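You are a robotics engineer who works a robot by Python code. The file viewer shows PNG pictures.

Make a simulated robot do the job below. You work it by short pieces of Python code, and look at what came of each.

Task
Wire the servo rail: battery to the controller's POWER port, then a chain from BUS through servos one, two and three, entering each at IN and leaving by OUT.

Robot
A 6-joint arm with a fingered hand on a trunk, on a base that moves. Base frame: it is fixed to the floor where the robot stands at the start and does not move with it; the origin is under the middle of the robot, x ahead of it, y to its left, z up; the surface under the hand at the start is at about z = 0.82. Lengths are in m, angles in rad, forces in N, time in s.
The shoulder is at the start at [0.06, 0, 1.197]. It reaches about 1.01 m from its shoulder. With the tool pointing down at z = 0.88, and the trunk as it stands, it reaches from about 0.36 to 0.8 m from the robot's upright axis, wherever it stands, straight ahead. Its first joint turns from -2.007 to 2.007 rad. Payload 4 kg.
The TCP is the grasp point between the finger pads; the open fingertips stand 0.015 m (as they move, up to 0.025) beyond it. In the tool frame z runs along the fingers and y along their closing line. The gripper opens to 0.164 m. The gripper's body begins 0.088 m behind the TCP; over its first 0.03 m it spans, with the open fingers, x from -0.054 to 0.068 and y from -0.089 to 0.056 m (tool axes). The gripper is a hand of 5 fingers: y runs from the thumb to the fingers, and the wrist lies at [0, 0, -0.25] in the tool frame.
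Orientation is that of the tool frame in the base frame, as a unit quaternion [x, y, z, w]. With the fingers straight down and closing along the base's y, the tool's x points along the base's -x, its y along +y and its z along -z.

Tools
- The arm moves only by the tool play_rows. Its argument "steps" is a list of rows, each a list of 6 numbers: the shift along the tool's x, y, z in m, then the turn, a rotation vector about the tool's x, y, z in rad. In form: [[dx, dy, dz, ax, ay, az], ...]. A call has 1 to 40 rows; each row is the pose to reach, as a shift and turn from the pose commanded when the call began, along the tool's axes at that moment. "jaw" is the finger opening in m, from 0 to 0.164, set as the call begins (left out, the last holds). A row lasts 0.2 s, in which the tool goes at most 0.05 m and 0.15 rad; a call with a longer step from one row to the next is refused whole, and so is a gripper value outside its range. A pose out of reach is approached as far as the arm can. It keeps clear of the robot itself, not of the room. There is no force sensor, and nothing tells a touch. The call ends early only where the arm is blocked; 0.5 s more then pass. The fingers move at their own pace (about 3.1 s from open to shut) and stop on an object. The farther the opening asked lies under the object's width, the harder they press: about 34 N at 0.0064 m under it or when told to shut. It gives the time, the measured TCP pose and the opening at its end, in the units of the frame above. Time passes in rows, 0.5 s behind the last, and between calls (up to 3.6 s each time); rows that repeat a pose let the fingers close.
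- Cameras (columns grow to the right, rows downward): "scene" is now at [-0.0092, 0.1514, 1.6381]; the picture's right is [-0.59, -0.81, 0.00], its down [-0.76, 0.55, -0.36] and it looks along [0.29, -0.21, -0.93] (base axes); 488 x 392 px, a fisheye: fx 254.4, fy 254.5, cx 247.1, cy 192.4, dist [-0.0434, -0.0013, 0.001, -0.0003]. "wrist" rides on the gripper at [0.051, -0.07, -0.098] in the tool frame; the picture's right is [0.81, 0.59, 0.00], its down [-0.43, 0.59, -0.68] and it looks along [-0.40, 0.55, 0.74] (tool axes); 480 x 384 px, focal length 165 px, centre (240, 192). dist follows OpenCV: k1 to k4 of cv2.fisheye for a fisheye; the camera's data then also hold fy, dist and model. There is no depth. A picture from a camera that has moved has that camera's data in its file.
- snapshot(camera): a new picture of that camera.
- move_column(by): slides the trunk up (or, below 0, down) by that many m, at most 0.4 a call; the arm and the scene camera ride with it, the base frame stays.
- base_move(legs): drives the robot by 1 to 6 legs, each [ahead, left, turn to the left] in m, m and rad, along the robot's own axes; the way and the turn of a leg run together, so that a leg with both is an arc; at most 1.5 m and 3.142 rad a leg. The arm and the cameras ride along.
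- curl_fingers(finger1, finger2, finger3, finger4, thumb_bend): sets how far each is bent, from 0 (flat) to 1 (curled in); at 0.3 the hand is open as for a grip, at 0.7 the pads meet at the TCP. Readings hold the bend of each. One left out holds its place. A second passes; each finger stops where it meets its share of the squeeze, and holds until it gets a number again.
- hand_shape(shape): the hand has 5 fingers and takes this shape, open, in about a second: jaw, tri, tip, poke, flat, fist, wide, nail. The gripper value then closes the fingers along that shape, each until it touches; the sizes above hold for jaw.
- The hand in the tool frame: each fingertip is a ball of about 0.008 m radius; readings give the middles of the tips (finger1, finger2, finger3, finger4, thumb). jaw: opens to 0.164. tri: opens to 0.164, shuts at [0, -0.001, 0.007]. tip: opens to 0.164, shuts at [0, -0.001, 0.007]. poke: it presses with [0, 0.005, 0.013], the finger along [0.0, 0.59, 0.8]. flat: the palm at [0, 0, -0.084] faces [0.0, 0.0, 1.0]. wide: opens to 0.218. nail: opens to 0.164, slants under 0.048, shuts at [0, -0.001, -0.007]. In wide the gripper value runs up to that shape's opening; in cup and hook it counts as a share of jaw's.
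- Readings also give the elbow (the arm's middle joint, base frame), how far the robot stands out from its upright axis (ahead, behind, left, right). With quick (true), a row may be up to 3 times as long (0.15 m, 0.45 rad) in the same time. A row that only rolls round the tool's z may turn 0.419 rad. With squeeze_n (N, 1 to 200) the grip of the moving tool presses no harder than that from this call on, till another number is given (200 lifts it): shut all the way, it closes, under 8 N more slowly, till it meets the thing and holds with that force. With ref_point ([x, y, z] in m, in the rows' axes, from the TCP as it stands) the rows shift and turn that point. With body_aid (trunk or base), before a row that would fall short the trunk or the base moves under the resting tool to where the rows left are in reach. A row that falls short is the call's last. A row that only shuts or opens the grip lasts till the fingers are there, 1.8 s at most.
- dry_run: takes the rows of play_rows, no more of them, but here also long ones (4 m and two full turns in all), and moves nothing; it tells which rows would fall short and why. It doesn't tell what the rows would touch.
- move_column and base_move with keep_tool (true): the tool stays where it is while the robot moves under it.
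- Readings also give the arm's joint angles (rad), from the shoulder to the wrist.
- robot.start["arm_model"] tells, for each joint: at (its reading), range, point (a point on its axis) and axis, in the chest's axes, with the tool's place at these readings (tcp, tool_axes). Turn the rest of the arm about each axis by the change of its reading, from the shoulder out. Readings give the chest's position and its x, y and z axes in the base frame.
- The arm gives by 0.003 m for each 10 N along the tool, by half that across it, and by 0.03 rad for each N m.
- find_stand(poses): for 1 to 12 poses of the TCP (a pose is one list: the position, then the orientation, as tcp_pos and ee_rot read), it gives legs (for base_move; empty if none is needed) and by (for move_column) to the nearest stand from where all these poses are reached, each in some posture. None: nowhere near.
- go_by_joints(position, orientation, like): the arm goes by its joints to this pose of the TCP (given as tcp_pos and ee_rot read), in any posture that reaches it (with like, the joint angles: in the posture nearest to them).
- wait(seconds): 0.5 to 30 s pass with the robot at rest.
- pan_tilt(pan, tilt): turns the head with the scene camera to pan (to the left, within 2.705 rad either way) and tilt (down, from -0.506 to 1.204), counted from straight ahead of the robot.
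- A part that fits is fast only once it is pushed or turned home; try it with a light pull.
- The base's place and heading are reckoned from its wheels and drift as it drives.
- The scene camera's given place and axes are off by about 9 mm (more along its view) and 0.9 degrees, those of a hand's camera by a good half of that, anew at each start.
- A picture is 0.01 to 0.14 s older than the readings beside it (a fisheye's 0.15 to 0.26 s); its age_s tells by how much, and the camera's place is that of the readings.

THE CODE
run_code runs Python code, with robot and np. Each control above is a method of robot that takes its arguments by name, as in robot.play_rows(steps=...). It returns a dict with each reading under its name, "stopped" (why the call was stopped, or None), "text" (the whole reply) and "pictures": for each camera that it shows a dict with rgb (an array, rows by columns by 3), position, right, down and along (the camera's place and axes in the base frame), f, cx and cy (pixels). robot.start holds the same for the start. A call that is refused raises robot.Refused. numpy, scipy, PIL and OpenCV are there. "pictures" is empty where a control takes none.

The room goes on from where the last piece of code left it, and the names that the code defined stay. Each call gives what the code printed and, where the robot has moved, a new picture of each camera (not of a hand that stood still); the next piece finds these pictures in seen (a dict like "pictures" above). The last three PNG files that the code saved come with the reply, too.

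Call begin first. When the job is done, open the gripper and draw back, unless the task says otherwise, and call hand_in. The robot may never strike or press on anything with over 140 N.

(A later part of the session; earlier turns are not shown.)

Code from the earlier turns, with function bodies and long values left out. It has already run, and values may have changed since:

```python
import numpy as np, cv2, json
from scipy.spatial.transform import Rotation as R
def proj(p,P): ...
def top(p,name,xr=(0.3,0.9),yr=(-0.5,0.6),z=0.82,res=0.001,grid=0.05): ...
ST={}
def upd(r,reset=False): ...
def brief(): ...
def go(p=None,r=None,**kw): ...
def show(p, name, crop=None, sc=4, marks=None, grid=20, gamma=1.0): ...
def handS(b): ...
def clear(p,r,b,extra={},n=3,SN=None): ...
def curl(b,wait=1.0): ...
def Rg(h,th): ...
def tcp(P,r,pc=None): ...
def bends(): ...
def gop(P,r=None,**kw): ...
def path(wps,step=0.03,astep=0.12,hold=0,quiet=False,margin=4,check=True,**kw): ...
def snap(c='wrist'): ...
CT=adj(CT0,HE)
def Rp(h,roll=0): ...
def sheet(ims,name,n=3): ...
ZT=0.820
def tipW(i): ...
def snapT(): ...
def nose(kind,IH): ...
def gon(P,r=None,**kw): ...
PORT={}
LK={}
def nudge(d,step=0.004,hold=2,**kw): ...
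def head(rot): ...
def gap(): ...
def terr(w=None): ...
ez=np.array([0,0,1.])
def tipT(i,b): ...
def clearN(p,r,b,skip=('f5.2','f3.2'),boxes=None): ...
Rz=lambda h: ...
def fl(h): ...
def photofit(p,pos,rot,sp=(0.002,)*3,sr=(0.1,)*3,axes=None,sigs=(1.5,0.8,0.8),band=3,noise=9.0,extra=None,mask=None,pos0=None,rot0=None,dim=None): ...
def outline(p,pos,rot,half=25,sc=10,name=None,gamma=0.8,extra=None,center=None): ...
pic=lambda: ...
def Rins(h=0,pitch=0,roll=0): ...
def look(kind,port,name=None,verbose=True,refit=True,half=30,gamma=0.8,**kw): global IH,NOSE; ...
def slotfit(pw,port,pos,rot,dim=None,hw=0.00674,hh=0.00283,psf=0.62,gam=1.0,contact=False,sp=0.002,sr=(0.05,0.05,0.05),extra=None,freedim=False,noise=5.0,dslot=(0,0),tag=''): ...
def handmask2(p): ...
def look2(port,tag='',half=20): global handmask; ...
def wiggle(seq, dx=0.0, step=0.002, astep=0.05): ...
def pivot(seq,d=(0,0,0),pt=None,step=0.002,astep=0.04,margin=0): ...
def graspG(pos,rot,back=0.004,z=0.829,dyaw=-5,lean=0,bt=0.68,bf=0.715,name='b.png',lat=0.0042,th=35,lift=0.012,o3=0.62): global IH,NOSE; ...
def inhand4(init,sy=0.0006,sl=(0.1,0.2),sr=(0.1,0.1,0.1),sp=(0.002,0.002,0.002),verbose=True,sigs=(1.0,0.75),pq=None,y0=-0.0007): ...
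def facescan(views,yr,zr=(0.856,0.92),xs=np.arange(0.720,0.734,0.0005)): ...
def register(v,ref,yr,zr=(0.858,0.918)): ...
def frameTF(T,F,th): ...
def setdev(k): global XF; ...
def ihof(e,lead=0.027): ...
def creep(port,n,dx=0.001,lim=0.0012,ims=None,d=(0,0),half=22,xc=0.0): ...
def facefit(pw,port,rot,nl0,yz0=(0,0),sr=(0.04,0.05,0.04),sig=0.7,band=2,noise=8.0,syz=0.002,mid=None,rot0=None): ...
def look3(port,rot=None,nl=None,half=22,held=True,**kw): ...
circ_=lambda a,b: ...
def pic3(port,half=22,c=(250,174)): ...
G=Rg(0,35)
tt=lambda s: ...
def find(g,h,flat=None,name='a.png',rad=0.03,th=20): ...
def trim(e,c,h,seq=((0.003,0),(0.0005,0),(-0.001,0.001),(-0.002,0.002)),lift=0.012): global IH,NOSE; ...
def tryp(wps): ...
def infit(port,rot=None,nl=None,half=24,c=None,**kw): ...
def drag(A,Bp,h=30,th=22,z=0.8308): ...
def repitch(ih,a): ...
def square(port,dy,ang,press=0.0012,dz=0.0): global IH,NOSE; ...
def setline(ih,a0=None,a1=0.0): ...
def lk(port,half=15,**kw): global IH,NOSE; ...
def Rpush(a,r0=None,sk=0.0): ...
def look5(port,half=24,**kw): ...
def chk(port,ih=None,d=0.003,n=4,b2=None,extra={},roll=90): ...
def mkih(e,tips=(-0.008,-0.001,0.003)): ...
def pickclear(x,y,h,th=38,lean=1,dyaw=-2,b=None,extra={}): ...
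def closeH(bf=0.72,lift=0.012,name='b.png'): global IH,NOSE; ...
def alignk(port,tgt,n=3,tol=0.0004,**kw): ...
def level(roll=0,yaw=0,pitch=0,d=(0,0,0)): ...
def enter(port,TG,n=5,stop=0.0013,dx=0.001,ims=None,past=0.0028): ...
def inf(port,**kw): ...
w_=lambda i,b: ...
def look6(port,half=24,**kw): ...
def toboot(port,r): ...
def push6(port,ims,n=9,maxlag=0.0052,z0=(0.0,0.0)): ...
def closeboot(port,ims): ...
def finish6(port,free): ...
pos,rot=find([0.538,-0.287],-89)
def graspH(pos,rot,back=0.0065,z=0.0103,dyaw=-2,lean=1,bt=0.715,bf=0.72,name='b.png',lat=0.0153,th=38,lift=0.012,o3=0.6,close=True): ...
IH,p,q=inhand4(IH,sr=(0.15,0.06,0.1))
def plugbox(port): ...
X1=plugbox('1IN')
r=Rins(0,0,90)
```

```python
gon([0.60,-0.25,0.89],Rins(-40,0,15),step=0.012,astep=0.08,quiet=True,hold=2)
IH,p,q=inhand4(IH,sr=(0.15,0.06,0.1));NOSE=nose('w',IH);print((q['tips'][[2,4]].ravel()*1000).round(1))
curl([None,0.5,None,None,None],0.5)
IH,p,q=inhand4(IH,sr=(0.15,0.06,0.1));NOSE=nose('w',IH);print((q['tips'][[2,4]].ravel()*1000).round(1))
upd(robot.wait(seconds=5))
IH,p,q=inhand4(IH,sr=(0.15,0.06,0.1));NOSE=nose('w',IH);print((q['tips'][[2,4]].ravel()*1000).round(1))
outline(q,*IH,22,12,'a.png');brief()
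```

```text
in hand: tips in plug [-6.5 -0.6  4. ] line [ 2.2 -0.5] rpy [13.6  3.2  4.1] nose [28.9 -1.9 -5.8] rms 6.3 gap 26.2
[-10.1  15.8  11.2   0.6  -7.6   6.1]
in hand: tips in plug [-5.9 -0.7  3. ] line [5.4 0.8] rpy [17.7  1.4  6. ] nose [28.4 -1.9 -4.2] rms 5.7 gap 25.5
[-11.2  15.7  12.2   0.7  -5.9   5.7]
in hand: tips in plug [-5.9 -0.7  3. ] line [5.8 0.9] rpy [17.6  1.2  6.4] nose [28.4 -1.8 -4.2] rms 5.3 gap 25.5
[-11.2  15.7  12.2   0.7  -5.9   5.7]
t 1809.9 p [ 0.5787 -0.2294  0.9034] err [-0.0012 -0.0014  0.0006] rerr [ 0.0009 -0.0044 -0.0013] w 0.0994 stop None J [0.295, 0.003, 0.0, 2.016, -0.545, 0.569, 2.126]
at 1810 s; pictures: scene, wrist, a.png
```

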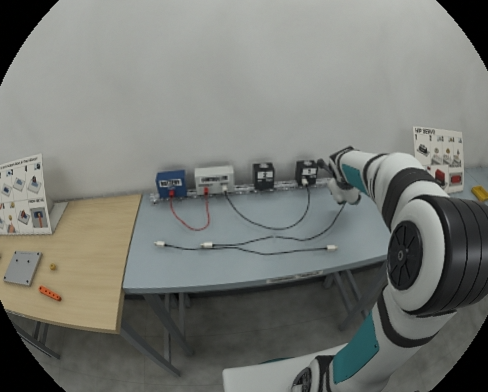

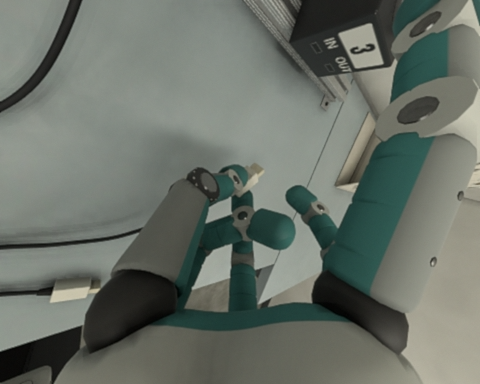

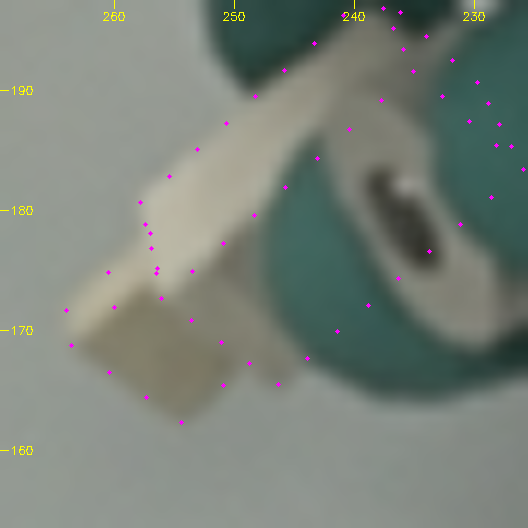

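```python
for e in [(18,1,6),(24,1,6),(24,8,6),(24,15,8)]:
    ih=mkih(e,(-0.006,-0.0007,0.003))
    for port in ('1OUT','2IN','2OUT','3IN'):
        print(e,port,'tuck',chk(port,ih,b2=1.0,n=2),'| .63',chk(port,ih,b2=0.63,n=2),'| .53',chk(port,ih,b2=0.53,n=1))
```

```text
(18, 1, 6) 1OUT tuck [(8.6, 'table', 'f3.0'), (17.2, 'wall', 'f1.2')] | .63 [(-1.9, 's1', 'f2.2'), (8.6, 'table', 'f3.0')] | .53 [(-0.1, 'rail', 'f2.1')]
(18, 1, 6) 2IN tuck [(8.6, 'table', 'f3.0'), (12.8, 's2', 'f1.2')] | .63 [(-3.0, 's2', 'f2.1'), (8.6, 'table', 'f3.0')] | .53 [(-14.0, 's2', 'f2.2')]
(18, 1, 6) 2OUT tuck [(8.6, 'table', 'f3.0'), (17.2, 'wall', 'f1.2')] | .63 [(-1.4, 's2', 'f2.2'), (8.6, 'table', 'f3.0')] | .53 [(-0.1, 'rail', 'f2.1')]
(18, 1, 6) 3IN tuck [(8.6, 'table', 'f3.0'), (12.8, 's3', 'f1.2')] | .63 [(-3.0, 's3', 'f2.1'), (8.6, 'table', 'f3.0')] | .53 [(-14.0, 's3', 'f2.2')]
(24, 1, 6) 1OUT tuck [(13.4, 'table', 'f3.0'), (17.2, 'wall', 'f1.2')] | .63 [(-1.8, 's1', 'f2.2'), (13.4, 'table', 'f3.0')] | .53 [(3.6, 'rail', 'f2.2')]
(24, 1, 6) 2IN tuck [(13.4, 'table', 'f3.0'), (16.7, 's2', 'f1.2')] | .63 [(-3.0, 's2', 'f2.1'), (13.4, 'table', 'f3.0')] | .53 [(-14.0, 's2', 'f2.2')]
(24, 1, 6) 2OUT tuck [(13.4, 'table', 'f3.0'), (17.2, 'wall', 'f1.2')] | .63 [(-1.3, 's2', 'f2.2'), (13.4, 'table', 'f3.0')] | .53 [(3.6, 'rail', 'f2.2')]
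(24, 1, 6) 3IN tuck [(13.4, 'table', 'f3.0'), (16.7, 's3', 'f1.2')] | .63 [(-3.0, 's3', 'f2.1'), (13.4, 'table', 'f3.0')] | .53 [(-14.0, 's3', 'f2.2')]
(24, 8, 6) 1OUT tuck [(11.1, 'table', 'f3.0'), (25.6, 'wall', 'f1.2')] | .63 [(0.5, 's1', 'f2.2'), (11.1, 'table', 'f3.0')] | .53 [(5.8, 'rail', 'f2.2')]
(24, 8, 6) 2IN tuck [(11.1, 'table', 'f3.0'), (20.2, 's2', 'f1.2')] | .63 [(-0.3, 's2', 'f2.2'), (11.1, 'table', 'f3.0')] | .53 [(-11.0, 's2', 'f2.2')]
(24, 8, 6) 2OUT tuck [(11.1, 'table', 'f3.0'), (25.6, 'wall', 'f1.2')] | .63 [(1.1, 's2', 'f2.2'), (11.1, 'table', 'f3.0')] | .53 [(5.8, 'rail', 'f2.2')]
(24, 8, 6) 3IN tuck [(11.1, 'table', 'f3.0'), (20.2, 's3', 'f1.2')] | .63 [(-0.3, 's3', 'f2.2'), (11.1, 'table', 'f3.0')] | .53 [(-11.0, 's3', 'f2.2')]
(24, 15, 8) 1OUT tuck [(9.9, 'table', 'f3.0'), (29.7, 's1', 'f5.1')] | .63 [(3.3, 's1', 'f2.2'), (9.9, 'table', 'f3.0')] | .53 [(8.1, 'rail', 'f2.2')]
(24, 15, 8) 2IN tuck [(9.9, 'table', 'f3.0'), (21.1, 's2', 'f1.2')] | .63 [(1.9, 's2', 'f2.2'), (9.9, 'table', 'f3.0')] | .53 [(-6.9, 's2', 'f2.2')]
(24, 15, 8) 2OUT tuck [(9.9, 'table', 'f3.0'), (29.7, 's2', 'f5.1')] | .63 [(3.9, 's2', 'f2.2'), (9.9, 'table', 'f3.0')] | .53 [(8.1, 'rail', 'f2.2')]
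(24, 15, 8) 3IN tuck [(9.9, 'table', 'f3.0'), (21.0, 's3', 'f1.2')] | .63 [(1.9, 's3', 'f2.2'), (9.9, 'table', 'f3.0')] | .53 [(-6.9, 's3', 'f2.2')]
at 1810 s; pictures: none, as the robot has not moved
```

```python
def putdown(c,h,dz=0.0085):
    r=Rins(h,0,3);print(clearN(tcp([*c,ZT+dz],r,IH[0]),r,bends())[:2])
    go(tcp([*c,ZT+0.025],r,IH[0]),r,step=0.012,astep=0.08,hold=2,quiet=True);e=terr()
    go(tcp(np.array([*c,ZT+dz])-e,r,IH[0]),r,step=0.004,hold=2,quiet=True,margin=-3)
    curl([None,None,0.59,None,0.66],0);nudge([0,0,0.03],step=0.008,margin=-5)
curl([None,0.6,None,None,None],0)
putdown([0.575,-0.255],-55)
curl([None,None,0.5,None,0.55],0)
for i in range(2):
    curl([None,1.0,None,None,None],0.5);print(ST['r']['bend'],(np.array(ST['r']['fingertips'])*1000).round(1).tolist())
```

```text
[(np.float64(10.2), 'table', 'f5.1'), (np.float64(37.4), 's3', 'f1.2')]
[0.09, 0.89, 0.5, 1.0, 0.55] [[108.9, -37.1, -8.6], [-8.9, -13.1, -27.0], [-28.3, 40.2, 7.1], [21.1, 6.4, -50.5], [-0.2, -39.5, 6.2]]
[0.09, 0.9, 0.5, 1.0, 0.56] [[108.9, -37.1, -8.6], [-7.1, -13.6, -28.3], [-28.3, 40.2, 7.1], [20.9, 5.9, -53.2], [0.3, -36.7, 6.0]]
at 1821 s; pictures: scene, wrist
```

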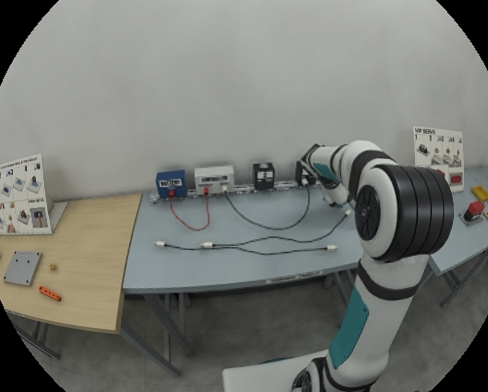

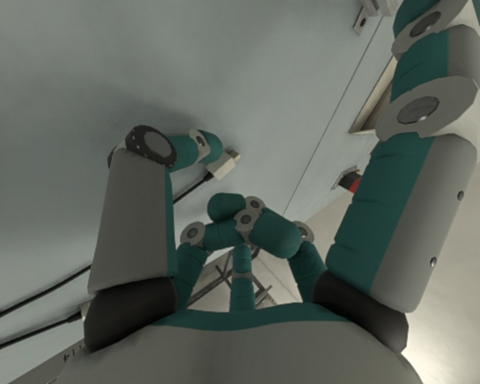

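```python
curl([None,0.87,None,None,None],0);print(ST['r']['bend'],(np.array(ST['r']['fingertips'])*1000).round(1).tolist(),bends())
S,N=handS([0.09,0.87,0.64,1.0,0.71])
for e in [(14,3,4),(25,5,10)]:
    ih=mkih(e,(-0.007,-0.0007,0.004));C=ih[1].inv().apply(S[:,:3]-ih[0]);q=np.abs(C)-np.array([0.012,0.006,0.006]);d=np.linalg.norm(np.maximum(q,0),axis=1)-S[:,3]
    print(e,sorted([(round(float(d[i])*1000,1),N[i]) for i in range(len(N)) if N[i][:2] in('f2','f4')])[:2],[chk(p_,ih,b2=0.87,n=2) for p_ in ('1OUT','2IN')])
pos,rot=find([0.575,-0.255],-55);print(pickclear(pos[0],pos[1],head(rot),b=[0.09,0.87,0.6,1,0.715]))
```

```text
[0.09, 0.86, 0.5, 1.0, 0.56] [[108.9, -37.1, -8.6], [-8.4, -10.8, -20.0], [-28.3, 40.2, 7.1], [21.0, 6.2, -49.5], [0.3, -36.7, 6.0]] [np.float64(0.025), np.float64(0.86), np.float64(0.5), np.float64(1.0), np.float64(0.56)]
(14, 3, 4) [(16.7, 'f2.2'), (16.9, 'f2.2')] [[(3.8, 'table', 'f3.0'), (17.4, 's3', 'f1.0')], [(3.8, 'table', 'f3.0'), (13.1, 's2', 'f1.2')]]
(25, 5, 10) [(15.9, 'f2.2'), (16.0, 'f2.2')] [[(15.7, 'table', 'f3.0'), (18.6, 'wall', 'f1.2')], [(14.6, 's2', 'f1.2'), (15.7, 'table', 'f3.0')]]
[(0.187, False), (0.187, False), (0.187, False), (0.504, True), (0.504, True), (0.505, True)]
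on edge [ 0.5728 -0.2536  0.8274] -53.8
(51.4, 's3', 'f1.2')
at 1824 s; pictures: scene, wrist, a.png
```

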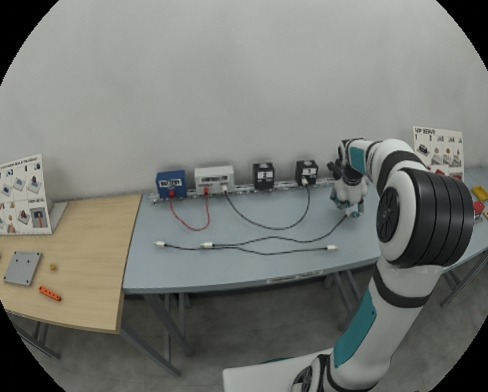

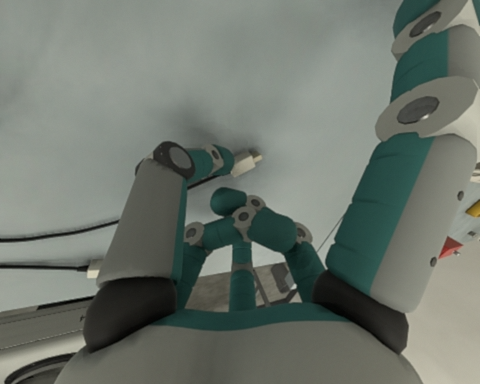

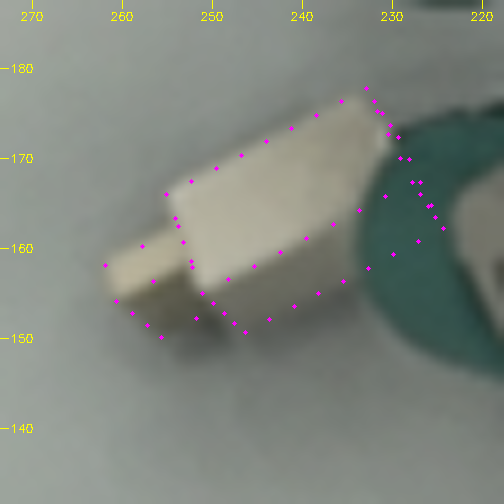

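```python
curl([None,0.885,None,None,None],0)
graspH(pos,rot,back=0.007,lean=1.5)
```

```text
clear [(np.float64(10.2), 'table', 'f5.1'), (np.float64(48.4), 's3', 'f1.2')]
track err [-1.7576 -2.0177 -1.3114] [-2.5171 -1.7556 -0.7331]
err [ 0.3612 -0.1594 -1.0401] tips [-5.7 16.   9.8] [ -8.5 -16.9   9.3] [0.09, 0.86, 0.6, 1.0, 0.72] 33.1 [-0.2 -5.1  5. ]
plug moved [-0.8249  0.0077 -0.1515]
tips [-6.4 12.3 16.8] [ -1.1 -10.9  10.2] [0.09, 0.86, 0.6, 1.0, 0.8] 24.7
closed [ 0.5772 -0.2565  0.8286] [  5.6   2.8 -43.3]
in hand: tips in plug [-14.7  -1.1   6.5] line [-6.6  1.1] rpy [31.9 10.2 -8.1] nose [ 34.9 -11.7 -11.9] rms 6.3 gap 24.7
in hand: tips in plug [-16.3  -0.9   6.8] line [-11.3   0.9] rpy [ 31.3  13.1 -12. ] nose [ 35.5 -14.1 -14.4] rms 6.3 gap 24.7
[0.09, 0.86, 0.6, 1.0, 0.8] [-15.7  17.4  12.8   0.    1.    3. ]
at 1835 s; pictures: scene, wrist, b.png
```

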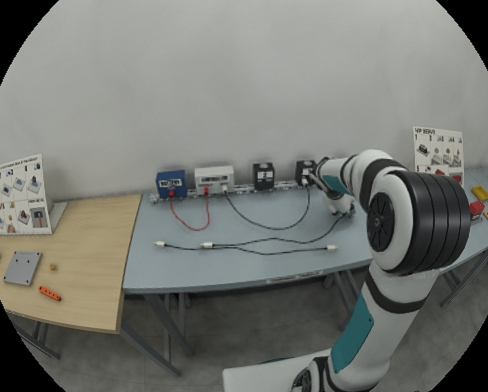

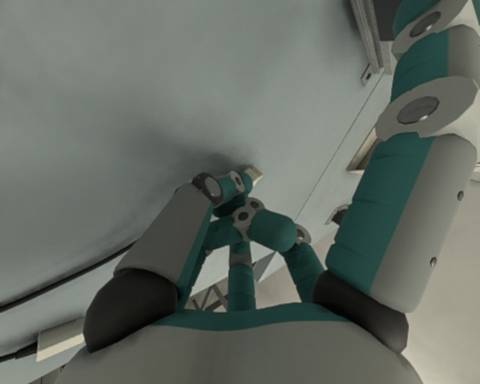

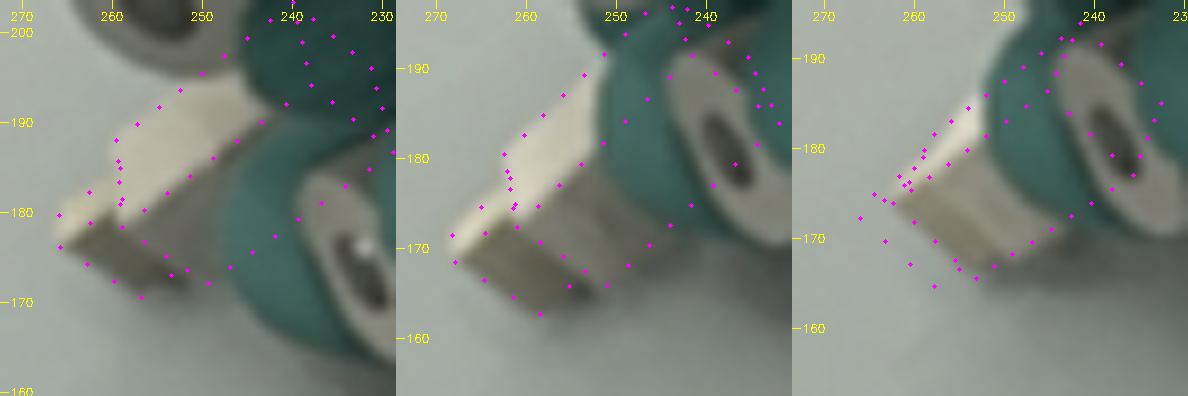

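```python
p,q=snapT();show(p,'a.png',(210,150,290,225),10,grid=10,gamma=0.7)
t=q['tips'];M=(t[2]+t[4])/2;out=[]
for e in [(30,-20,5),(30,0,5),(35,20,5),(40,-35,5)]:
    for tx in (-0.007,0.0):
        rot_=G.inv()*R.from_euler('xyz',e,degrees=True);ih,_,_=inhand4((M-rot_.apply([tx,0,0.003]),rot_),pq=(p,q),sr=(0.2,0.25,0.15),sp=(0.003,)*3,sigs=(2,1.2,0.8));out.append(ih)
sheet([outline(q,*ih,22,6,center=(250,180)) for ih in out],'b.png',4)
```

```text
in hand: tips in plug [-3.5 -0.8  8.4] line [15.4 29.4] rpy [ -1.5 -37.7 -12.9] nose [ 24.4 -16.1   7.5] rms 9.4 gap 24.7
in hand: tips in plug [  0.3  -0.1 -10.3] line [24.6 45.9] rpy [-30.2 -10.7  16.7] nose [16.8 -0.8 11.7] rms 11.2 gap 24.7
in hand: tips in plug [-9.9 -1.2  5.3] line [-7.4  3.6] rpy [29.3 13.1 -7.1] nose [ 29.7 -11.2 -11.6] rms 4.9 gap 24.7
in hand: tips in plug [  2.1   0.1 -10.4] line [18.8 48.1] rpy [-28.9  -5.   12.9] nose [16.8 -2.3 10. ] rms 11.2 gap 24.7
in hand: tips in plug [-10.   -1.2   5.3] line [-7.8  3.5] rpy [29.3 13.3 -7.4] nose [ 29.8 -11.3 -11.8] rms 4.9 gap 24.7
in hand: tips in plug [-2.3 -0.6  4.7] line [ 4.3 -5.5] rpy [40.9 10.7  5.7] nose [22.1 -5.5 -8.2] rms 10.0 gap 24.7
in hand: tips in plug [-7.7 -1.2  7.9] line [42.6  6.2] rpy [-35.3 -65.3  36.9] nose [17.3 -3.  22.1] rms 9.6 gap 24.7
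in hand: tips in plug [-6.4 -1.2  7.9] line [40.6  9.1] rpy [-28.6 -64.1  28.4] nose [18.2 -4.7 20.4] rms 9.5 gap 24.7
at 1835 s; pictures: a.png, b.png
```

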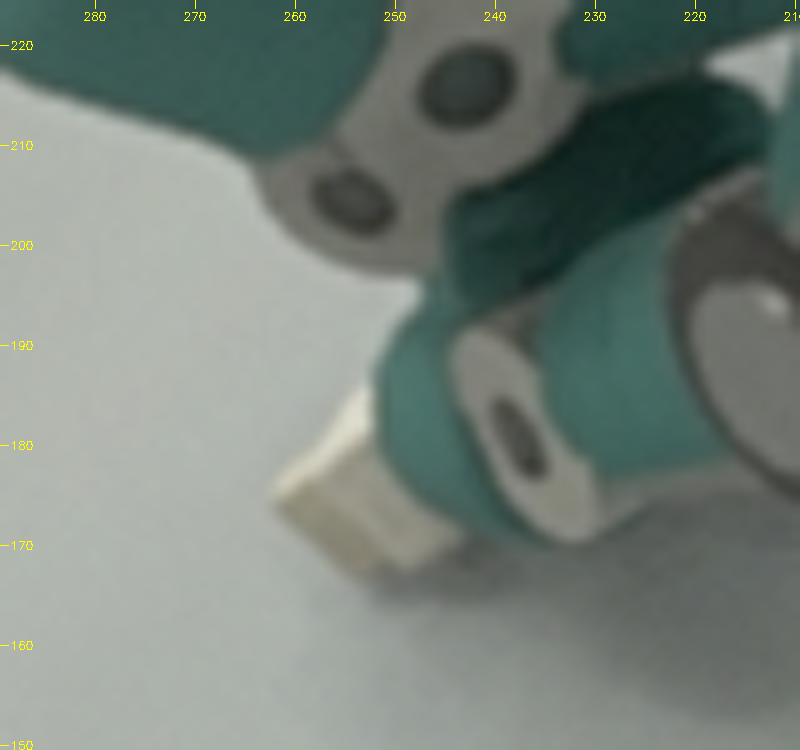

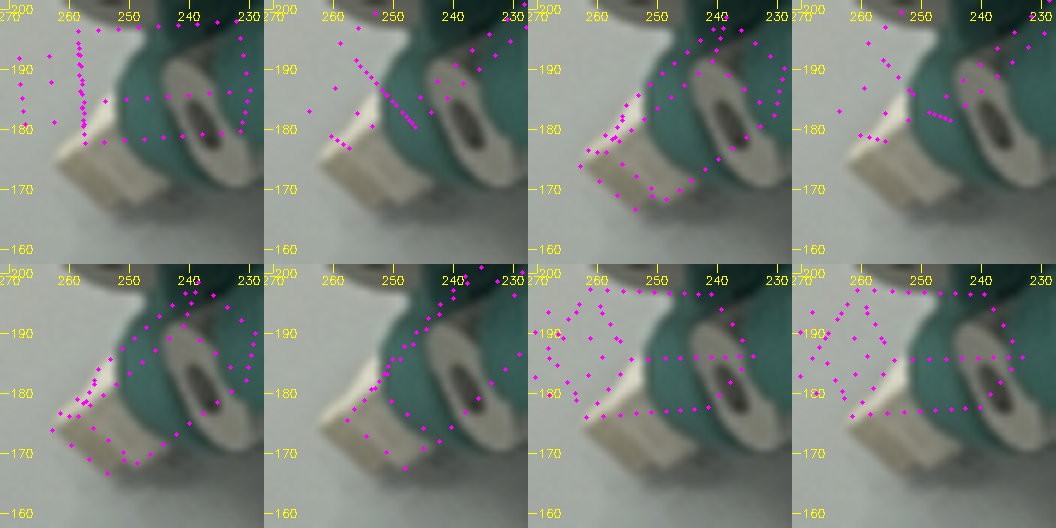

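```python
IH=out[2];NOSE=nose('w',IH)
nudge([0,0,0.03],step=0.008,hold=2)
IH,p,q=inhand4(IH,sr=(0.1,0.1,0.1),sl=(0.3,0.3));NOSE=nose('w',IH);outline(q,*IH,22,12,'a.png')
BH=bends();print(BH,chk('1OUT',extra=X1))
r=Rins(0,0,90);print(r.apply([0,0,1]))
P=PORT['1OUT'];print(tryp([(tcp([0.62,-0.22,0.90],Rins(-15,15,50),NOSE),Rins(-15,15,50)),(tcp(P+[-0.04,0,0.005],r,NOSE),r),(tcp(P+[0.005,0,0],r,NOSE),r)]))
```

```text
in hand: tips in plug [-9.6 -1.3  5.6] line [-8.3  1.4] rpy [31.3 13.2 -8.2] nose [ 29.5 -11.3 -11.7] rms 4.7 gap 24.7
[np.float64(0.025), np.float64(0.86), np.float64(0.63), np.float64(1.0), np.float64(0.74)] [(9.3, 'table', 'f3.0'), (34.3, '1INc', 'f2.2'), (36.3, 's1', 'f2.1'), (38.0, '1IN', 'f5.1')]
[ 0.7401  0.6129 -0.2768]
every row is in reach
at 1836 s; pictures: scene, wrist, a.png
```

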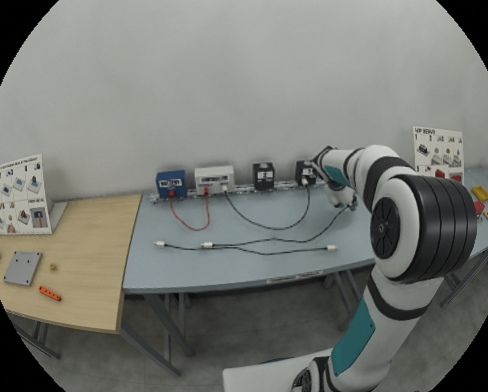

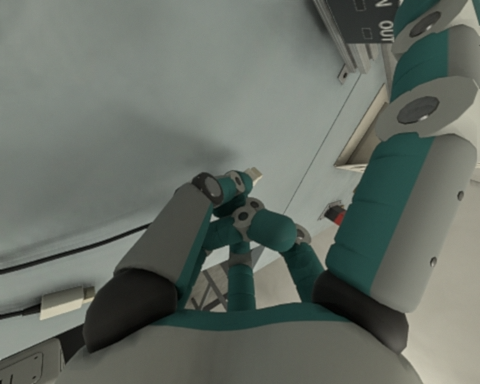

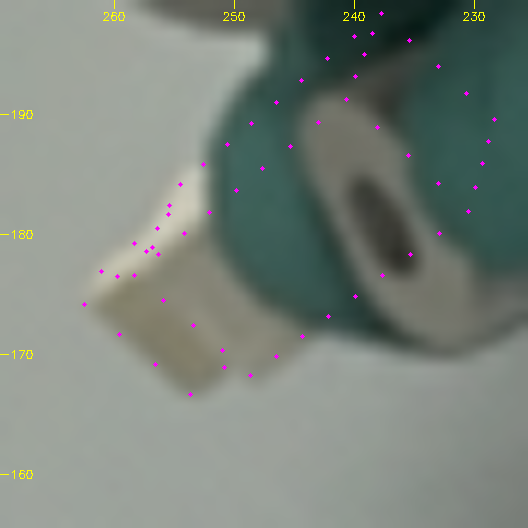

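```python
setdev('s1');r1=Rins(-15,15,50)
path([(tcp([0.635,-0.21,0.895],r1,NOSE),r1),(tcp(P+[-0.045,0,0.012],Rins(0,4,86),NOSE),Rins(0,4,86))],step=0.012,astep=0.08,hold=2)
IH,p,q=inhand4(IH,sr=(0.1,0.15,0.1),sl=(0.3,0.3));NOSE=nose('w',IH)
print(chk('1OUT',extra=X1))
gon(P+[-0.022,0,0.003],Rins(0,1,88),step=0.008,astep=0.05,hold=2)
LK['c']=(255,170)
look('w','1OUT',half=28,sl=(0.3,0.3),sr=(0.06,0.1,0.08));sheet([LK['im']],'a.png',1)
```

```text
t 1841.0 p [ 0.6454 -0.1766  0.8946] err [-0.0009 -0.0009 -0.0007] rerr [-0.0061 -0.0008 -0.0052] w 0.1009 stop None J [0.675, 0.386, 0.0, 1.824, 1.374, 1.183, 0.152]
in hand: tips in plug [-9.3 -1.3  8.3] line [-10.7   3.9] rpy [ 32.   11.  -10.5] nose [ 28.5 -10.7 -13. ] rms 5.7 gap 24.6
[(10.0, 'table', 'f3.0'), (35.6, 's1', 'f2.1'), (37.0, '1INc', 'f5.1'), (39.9, '1IN', 'f5.1')]
t 1842.3 p [ 0.667  -0.1812  0.8816] err [-0.0026 -0.0021 -0.0029] rerr [ 0.001   0.0033 -0.0016] w 0.1009 stop None J [0.67, 0.496, 0.0, 1.726, 1.407, 1.248, 0.089]
in hand: tips in plug [-9.  -1.5  8.4] line [-10.8   3.7] rpy [ 32.2  10.7 -10.8] nose [ 28.4 -10.6 -12.7] rms 7.8 gap 24.6
loc [0.98, 0.95, 0.99, 1.0, 0.99, 1.0, 0.99, 0.28, 0.83] shift [-1.6386 -2.5717  1.0636] res 1.3
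  nose-port mm [-26.37  -3.98   0.56] ray@face [  6.1 -32.5] rpy [88.4  1.1 -0.5] | tool vs cmd [-4.1 -3.9 -2.7] tips [-16.3  16.5  13.2  -0.8   1.    2.1]
at 1842 s; pictures: scene, wrist, a.png
```

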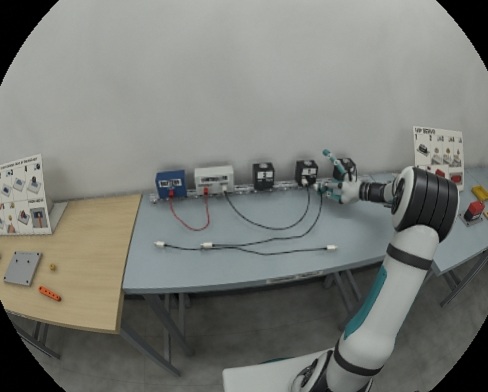

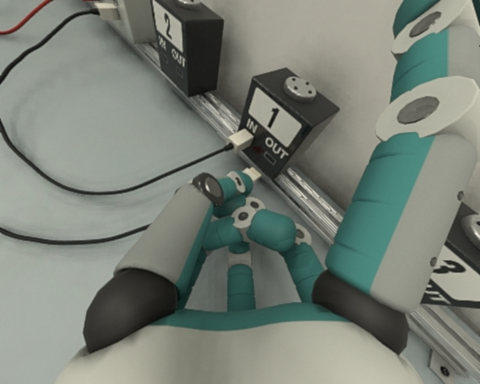

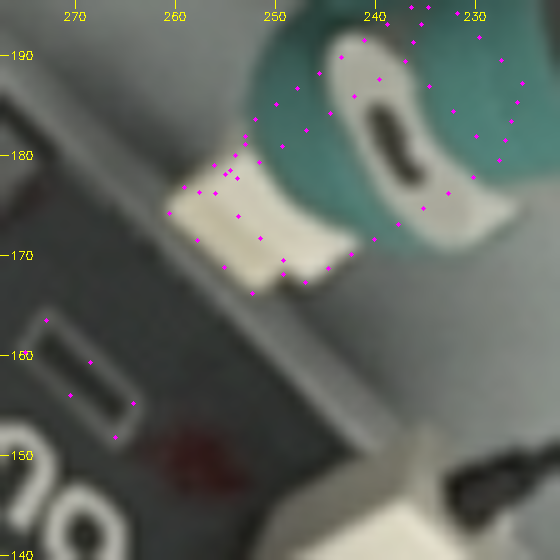

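```python
r1=Rins(-15,15,50);r2=Rins(-45,0,18)
path([(tcp(P+[-0.05,0,0.012],Rins(0,4,86),NOSE),Rins(0,4,86)),(tcp([0.635,-0.21,0.89],r1,NOSE),r1),(tcp([0.585,-0.245,0.85],r2,IH[0]),r2)],step=0.014,astep=0.1,hold=1)
IH,p,q=inhand4(IH,sr=(0.1,0.15,0.1),sl=(0.3,0.3));NOSE=nose('w',IH);outline(q,*IH,22,12,'a.png')
for ro in (8,12,16):
    r=Rins(-45,-3,ro);print(ro,clear(tcp([0.585,-0.245,ZT+0.009],r,IH[0]),r,bends(),n=1),clearN(tcp([0.585,-0.245,ZT+0.009],r,IH[0]),r,bends())[:1])
```

```text
t 1847.0 p [ 0.5787 -0.2297  0.8615] err [-0.0034  0.0002 -0.002 ] rerr [ 0.0005 -0.0001 -0.0003] w 0.0992 stop None J [0.229, 0.058, 0.0, 2.112, -1.014, 0.529, 2.3]
in hand: tips in plug [-11.4  -0.1   4.1] line [-12.4  -1.2] rpy [ 24.5  14.5 -21.3] nose [ 28.3  -9.7 -11.9] rms 1.3 gap 15.1
8 [(np.float64(5.1), 'table', 'f5.2')] [(np.float64(6.1), 'table', 'f5.1')]
12 [(np.float64(5.6), 'table', 'f5.2')] [(np.float64(7.5), 'table', 'f5.1')]
16 [(np.float64(6.0), 'table', 'f5.2')] [(np.float64(8.8), 'table', 'f5.1')]
at 1847 s; pictures: scene, wrist, a.png
```

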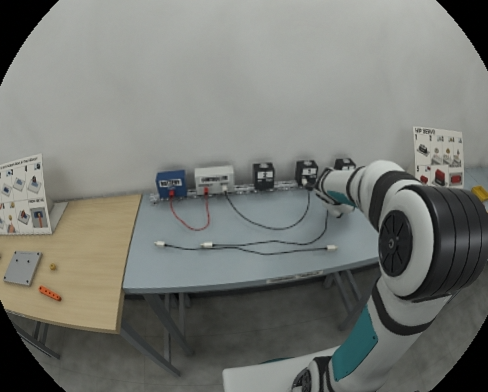

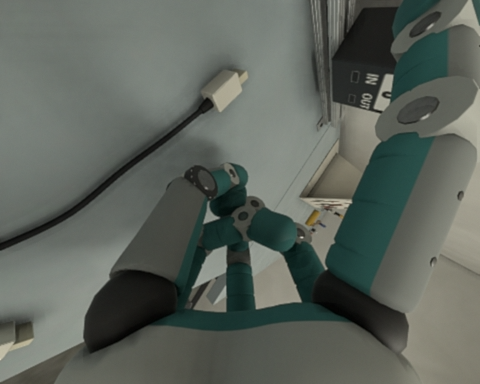

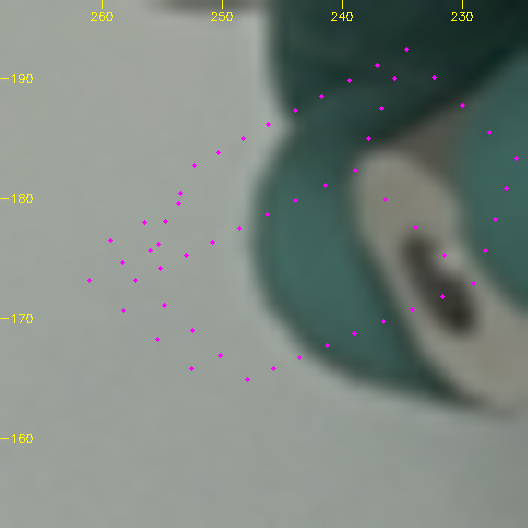

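```python
nudge([0,0,0.015],step=0.008)
curl([None,None,0.6,None,0.62],0)
gop([0.60,-0.20,0.885],Rg(-40,20),quiet=True,hold=3)
w=snap();top(w,'a.png',xr=(0.54,0.72),yr=(-0.30,-0.12),res=0.0003,z=0.827,grid=0.02)
```

```text
at 1851 s; pictures: scene, wrist, a.png
```

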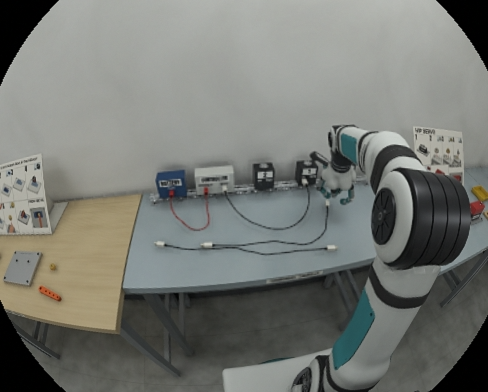

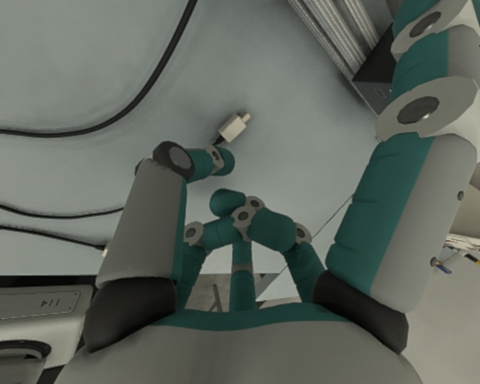

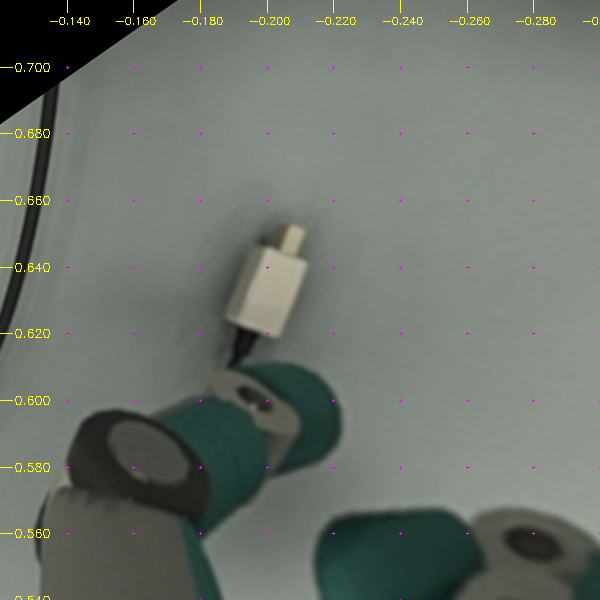

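```python
XC={'1IN':([0.69,-0.143,0.86],[0.726,-0.128,0.877]),'C1':([0.66,-0.138,0.845],[0.69,-0.124,0.87]),'C2':([0.62,-0.132,0.82],[0.66,-0.112,0.855]),'C3':([0.58,-0.12,0.82],[0.62,-0.09,0.835])}
bt_=[0.09,0.86,0.6,1,0.715]
for x,y,h in [(0.633,-0.2,-19),(0.61,-0.215,-30),(0.60,-0.225,-30),(0.59,-0.22,-15)]: print(x,y,h,pickclear(x,y,h,b=bt_),pickclear(x,y,h,b=bt_,extra=XC))
```

```text
0.633 -0.2 -19 (5.0, 's1', 'f1.2') (-4.6, '1IN', 'f1.2')
0.61 -0.215 -30 (16.6, 's1', 'f1.2') (12.1, '1IN', 'f1.2')
0.6 -0.225 -30 (26.6, 's1', 'f1.2') (22.3, '1IN', 'f1.2')
0.59 -0.22 -15 (52.9, 's1', 'f1.2') (6.1, 'C1', 'f1.2')
at 1851 s; pictures: none, as the robot has not moved
```

```python
for b1 in (0.09,0.2,0.3,0.4,0.5):
    b=[b1,0.86,0.6,1,0.715];print(b1,pickclear(0.633,-0.2,-19,b=b,extra=XC),(tipT(0,b1)*1000).round(0),proj(CT,tipT(0,b1)).round(0))
for h in (0,15,30): print(h,pickclear(0.60,-0.21,h,b=bt_,extra=XC))
```

```text
0.09 (-4.6, '1IN', 'f1.2') [104. -34.  -5.] [399.  35.]
0.2 (-11.5, '1IN', 'f1.2') [ 94. -31.   1.] [365.  59.]
0.3 (-10.1, '1IN', 'f1.2') [ 85. -28.   8.] [342.  76.]
0.4 (0.7, 'C1', 'f1.2') [ 66. -22.   7.] [311. 110.]
0.5 (3.1, 'C2', 'f5.1') [ 47. -15.   7.] [286. 137.]
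0 (5.4, 'C1', 'f1.2')
15 (17.5, 'C2', 'f1.2')
30 (24.4, 'C2', 'f1.2')
at 1851 s; pictures: none, as the robot has not moved
```

```python
for x,y in [(0.625,-0.225),(0.62,-0.24),(0.605,-0.225),(0.605,-0.24)]:
    print(x,y,[(h,pickclear(x,y,h,b=bt_,extra=XC)[:2]) for h in (-25,-10,0,10,20,30)])
t3=tipT(2,0.62)
for h in (-30,0,30,45):
    r=R.from_rotvec(np.radians(8)*fl(h)[0])*Rg(h,22);p_=tcp([0.595,-0.172,0.8308],r,t3)
    print(h,[(float(c[0]),c[1],c[2]) for c in clear(p_,r,[0.09,0.86,0.62,1,0.5],extra=XC)])
top(w,'a.png',xr=(0.42,0.72),yr=(-0.30,0.05),res=0.0005,z=0.822,grid=0.02)
```

```text
0.625 -0.225 [(-25, (6.4, 's1')), (-10, (-3.3, '1IN')), (0, (2.4, 'C1')), (10, (2.4, 'C1')), (20, (11.4, 'C1')), (30, (17.4, 'C2'))]
0.62 -0.24 [(-25, (11.4, 's1')), (-10, (10.8, '1IN')), (0, (8.5, 'C1')), (10, (4.3, 'C1')), (20, (15.8, 'C1')), (30, (17.9, 'C2'))]
0.605 -0.225 [(-25, (15.3, '1IN')), (-10, (5.3, 'C1')), (0, (2.8, 'C1')), (10, (13.7, 'C1')), (20, (17.4, 'C2')), (30, (21.2, 'C2'))]
0.605 -0.24 [(-25, (26.4, 's1')), (-10, (17.5, 'C1')), (0, (8.8, 'C1')), (10, (14.3, 'C1')), (20, (18.2, 'C2')), (30, (21.6, 'C2'))]
-30 [(-3.9, 'C2', 'f5.2'), (-3.4, 'C3', 'f5.2'), (2.8, 'table', 'f3.2')]
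0 [(-5.4, 'C3', 'f5.2'), (2.8, 'table', 'f3.2'), (25.6, 'C2', 'f5.2')]
30 [(2.8, 'table', 'f3.2'), (18.3, 'C3', 'f5.2'), (32.3, 'C2', 'f2.1')]
45 [(2.8, 'table', 'f3.2'), (32.3, 'C3', 'f5.2'), (33.7, 'C2', 'f2.1')]
at 1851 s; pictures: a.png
```

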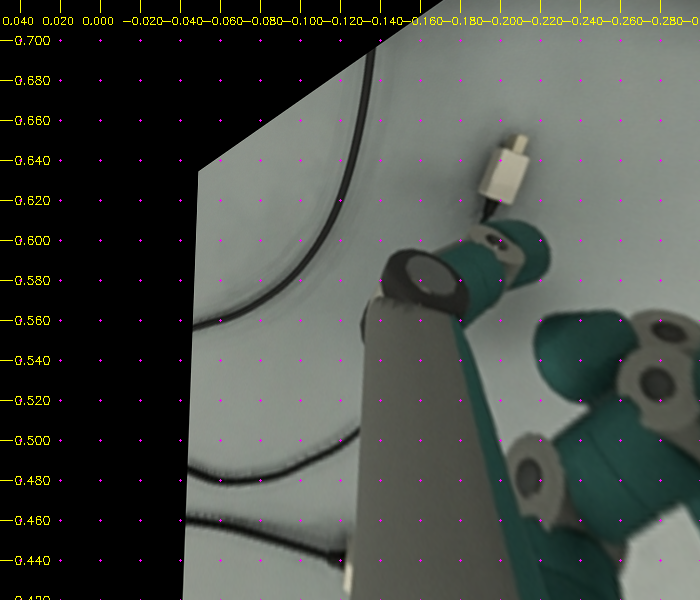

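```python
gop([0.59,-0.18,0.895],Rg(35,22),quiet=True)
drag([0.597,-0.168],[[0.582,-0.205],[0.562,-0.232]],h=35)
gop([0.57,-0.22,0.88],Rg(10,20),quiet=True,hold=3)
w=snap();top(w,'a.png',xr=(0.52,0.70),yr=(-0.31,-0.13),res=0.0003,z=0.827,grid=0.02)
```

```text
[ 0.5966 -0.1694  0.8315]
[ 0.5611 -0.2335  0.8313]
at 1863 s; pictures: scene, wrist, a.png
```

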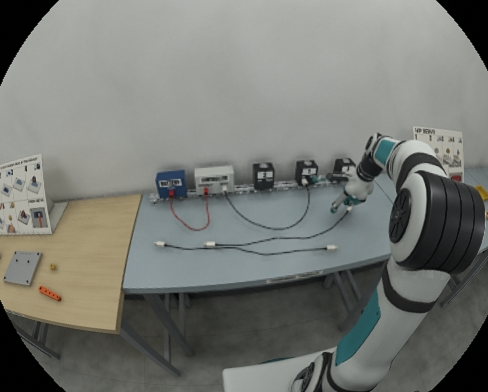

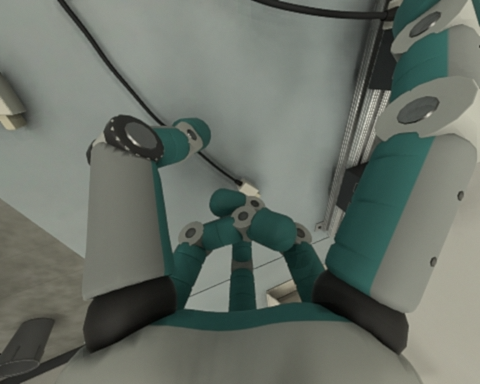

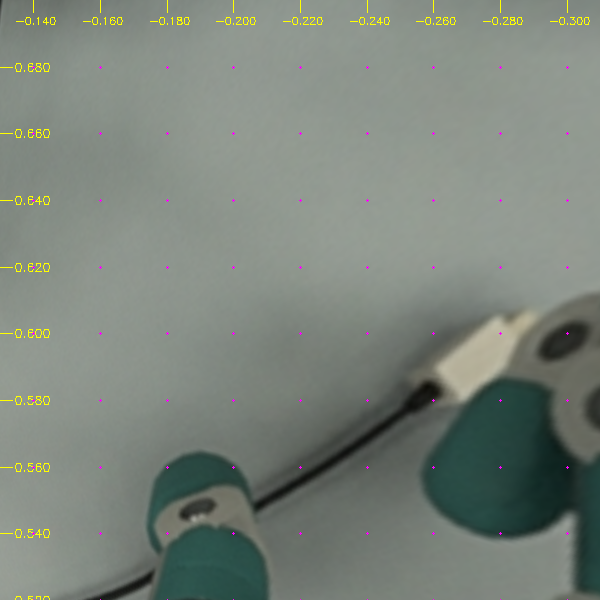

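```python
gop([0.58,-0.25,0.88],Rg(-50,20),quiet=True)
pos,rot=find([0.592,-0.272],-52);print(pickclear(pos[0],pos[1],head(rot),b=bt_))
graspH(pos,rot,back=0.0055,lean=0.5,lift=0);print(ST['r']['bend'],(np.array(ST['r']['fingertips'])*1000).round(1).tolist())
```

```text
[(0.191, False), (0.191, False), (0.191, False), (0.524, True), (0.524, True), (0.524, True)]
on edge [ 0.5908 -0.2684  0.8272] -50.2
(32.8, 's3', 'f1.2')
clear [(np.float64(10.5), 'table', 'f5.1'), (np.float64(29.1), 's3', 'f1.2')]
track err [-1.4234 -1.2252 -1.1669] [-2.3031 -1.8797 -1.4445]
err [-0.3062  0.6238  0.0222] tips [-6.2 15.7 11.7] [ -7.8 -17.2  11.1] [0.1, 0.87, 0.6, 1.0, 0.72] 32.9 [ 0.  -5.3  4.3]
plug moved [-0.5191 -0.0794 -0.0664]
tips [-8.3 14.  17.4] [-0.6 -9.2  9.3] [0.1, 0.87, 0.62, 1.0, 0.77] 25.8
closed [ 0.5946 -0.268   0.828 ] [  7.4   2.7 -33.2]
[0.1, 0.87, 0.62, 1.0, 0.77] [[108.9, -37.1, -8.6], [-10.1, -11.1, -19.9], [-9.2, 17.5, 12.4], [21.4, 6.1, -49.7], [-0.2, -2.6, -1.0]]
at 1875 s; pictures: scene, wrist, a.png, b.png
```

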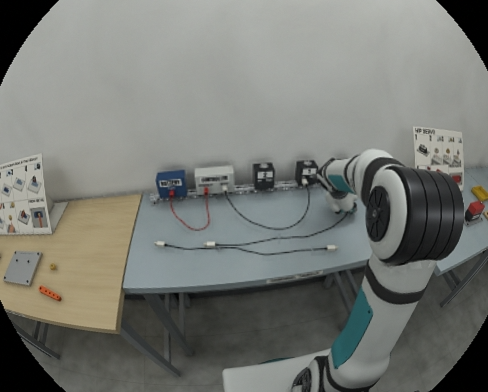

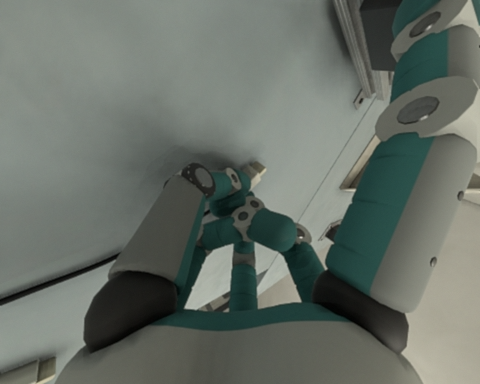

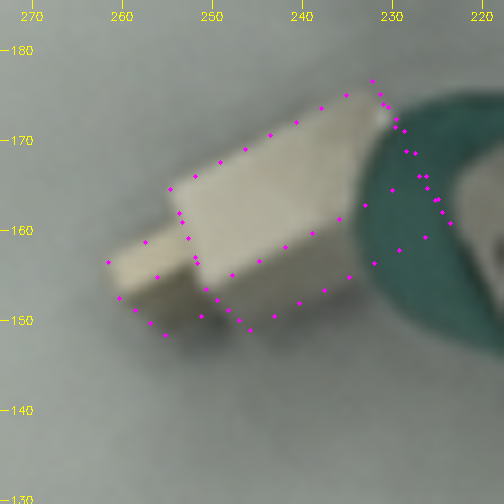

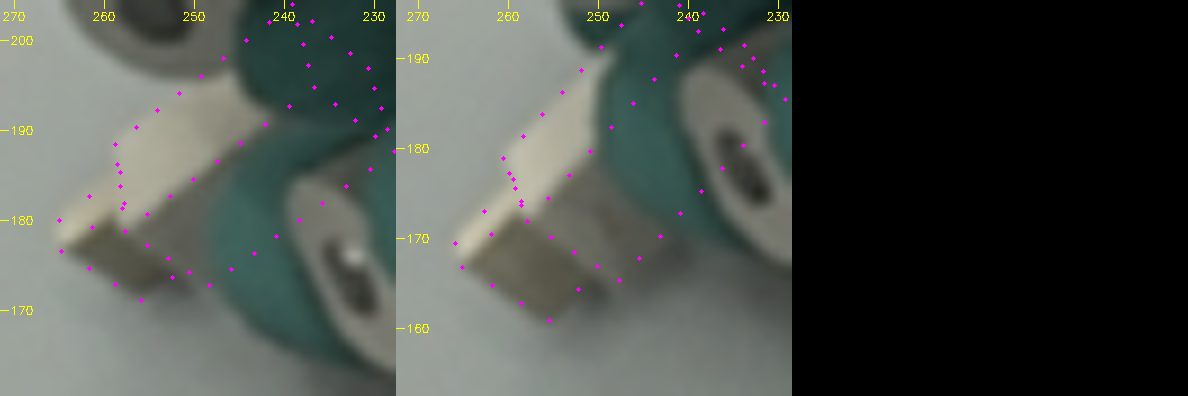

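```python
curl([None,None,0.58,None,0.65],0);nudge([0,0,0.03],step=0.008,margin=-5)
ims=[]
for bt in (0.66,0.675,0.69,0.70,0.715):
    curl([None,None,None,None,bt],0);p=snap();print(bt,ST['r']['bend'],(np.array(ST['r']['fingertips'])[[1,3,4]]*1000).round(1).tolist());ims.append(show(p,None,(195,150,265,220),5,grid=10))
S,N=handS([0.09,0.86,0.6,1,0.715]);i2=[i for i in range(len(N)) if N[i][:2]=='f2'];i5=[i for i in range(len(N)) if N[i][:2]=='f5']
print(min((round(float(np.linalg.norm(S[a,:3]-S[b,:3])-S[a,3]-S[b,3])*1000,1),N[a],N[b]) for a in i2 for b in i5))
sheet(ims,'a.png',5)
```

```text
0.66 [0.1, 0.87, 0.57, 1.0, 0.69] [[-10.1, -11.1, -19.9], [21.4, 6.1, -49.7], [-0.1, -14.9, 6.6]]
0.675 [0.1, 0.87, 0.57, 1.0, 0.69] [[-10.1, -11.1, -19.9], [21.4, 6.1, -49.7], [-0.9, -13.3, 6.3]]
0.69 [0.1, 0.87, 0.57, 1.0, 0.7] [[-10.1, -11.1, -19.9], [21.4, 6.1, -49.7], [0.2, -9.3, 6.2]]
0.7 [0.1, 0.87, 0.57, 1.0, 0.71] [[-10.1, -11.1, -19.9], [21.4, 6.1, -49.7], [0.7, -7.5, 6.1]]
0.715 [0.1, 0.87, 0.57, 1.0, 0.72] [[-10.1, -11.1, -19.9], [21.4, 6.1, -49.7], [-0.3, -4.7, 4.9]]
(-1.1, 'f2.2', 'f5.2')
at 1882 s; pictures: scene, wrist, a.png
```

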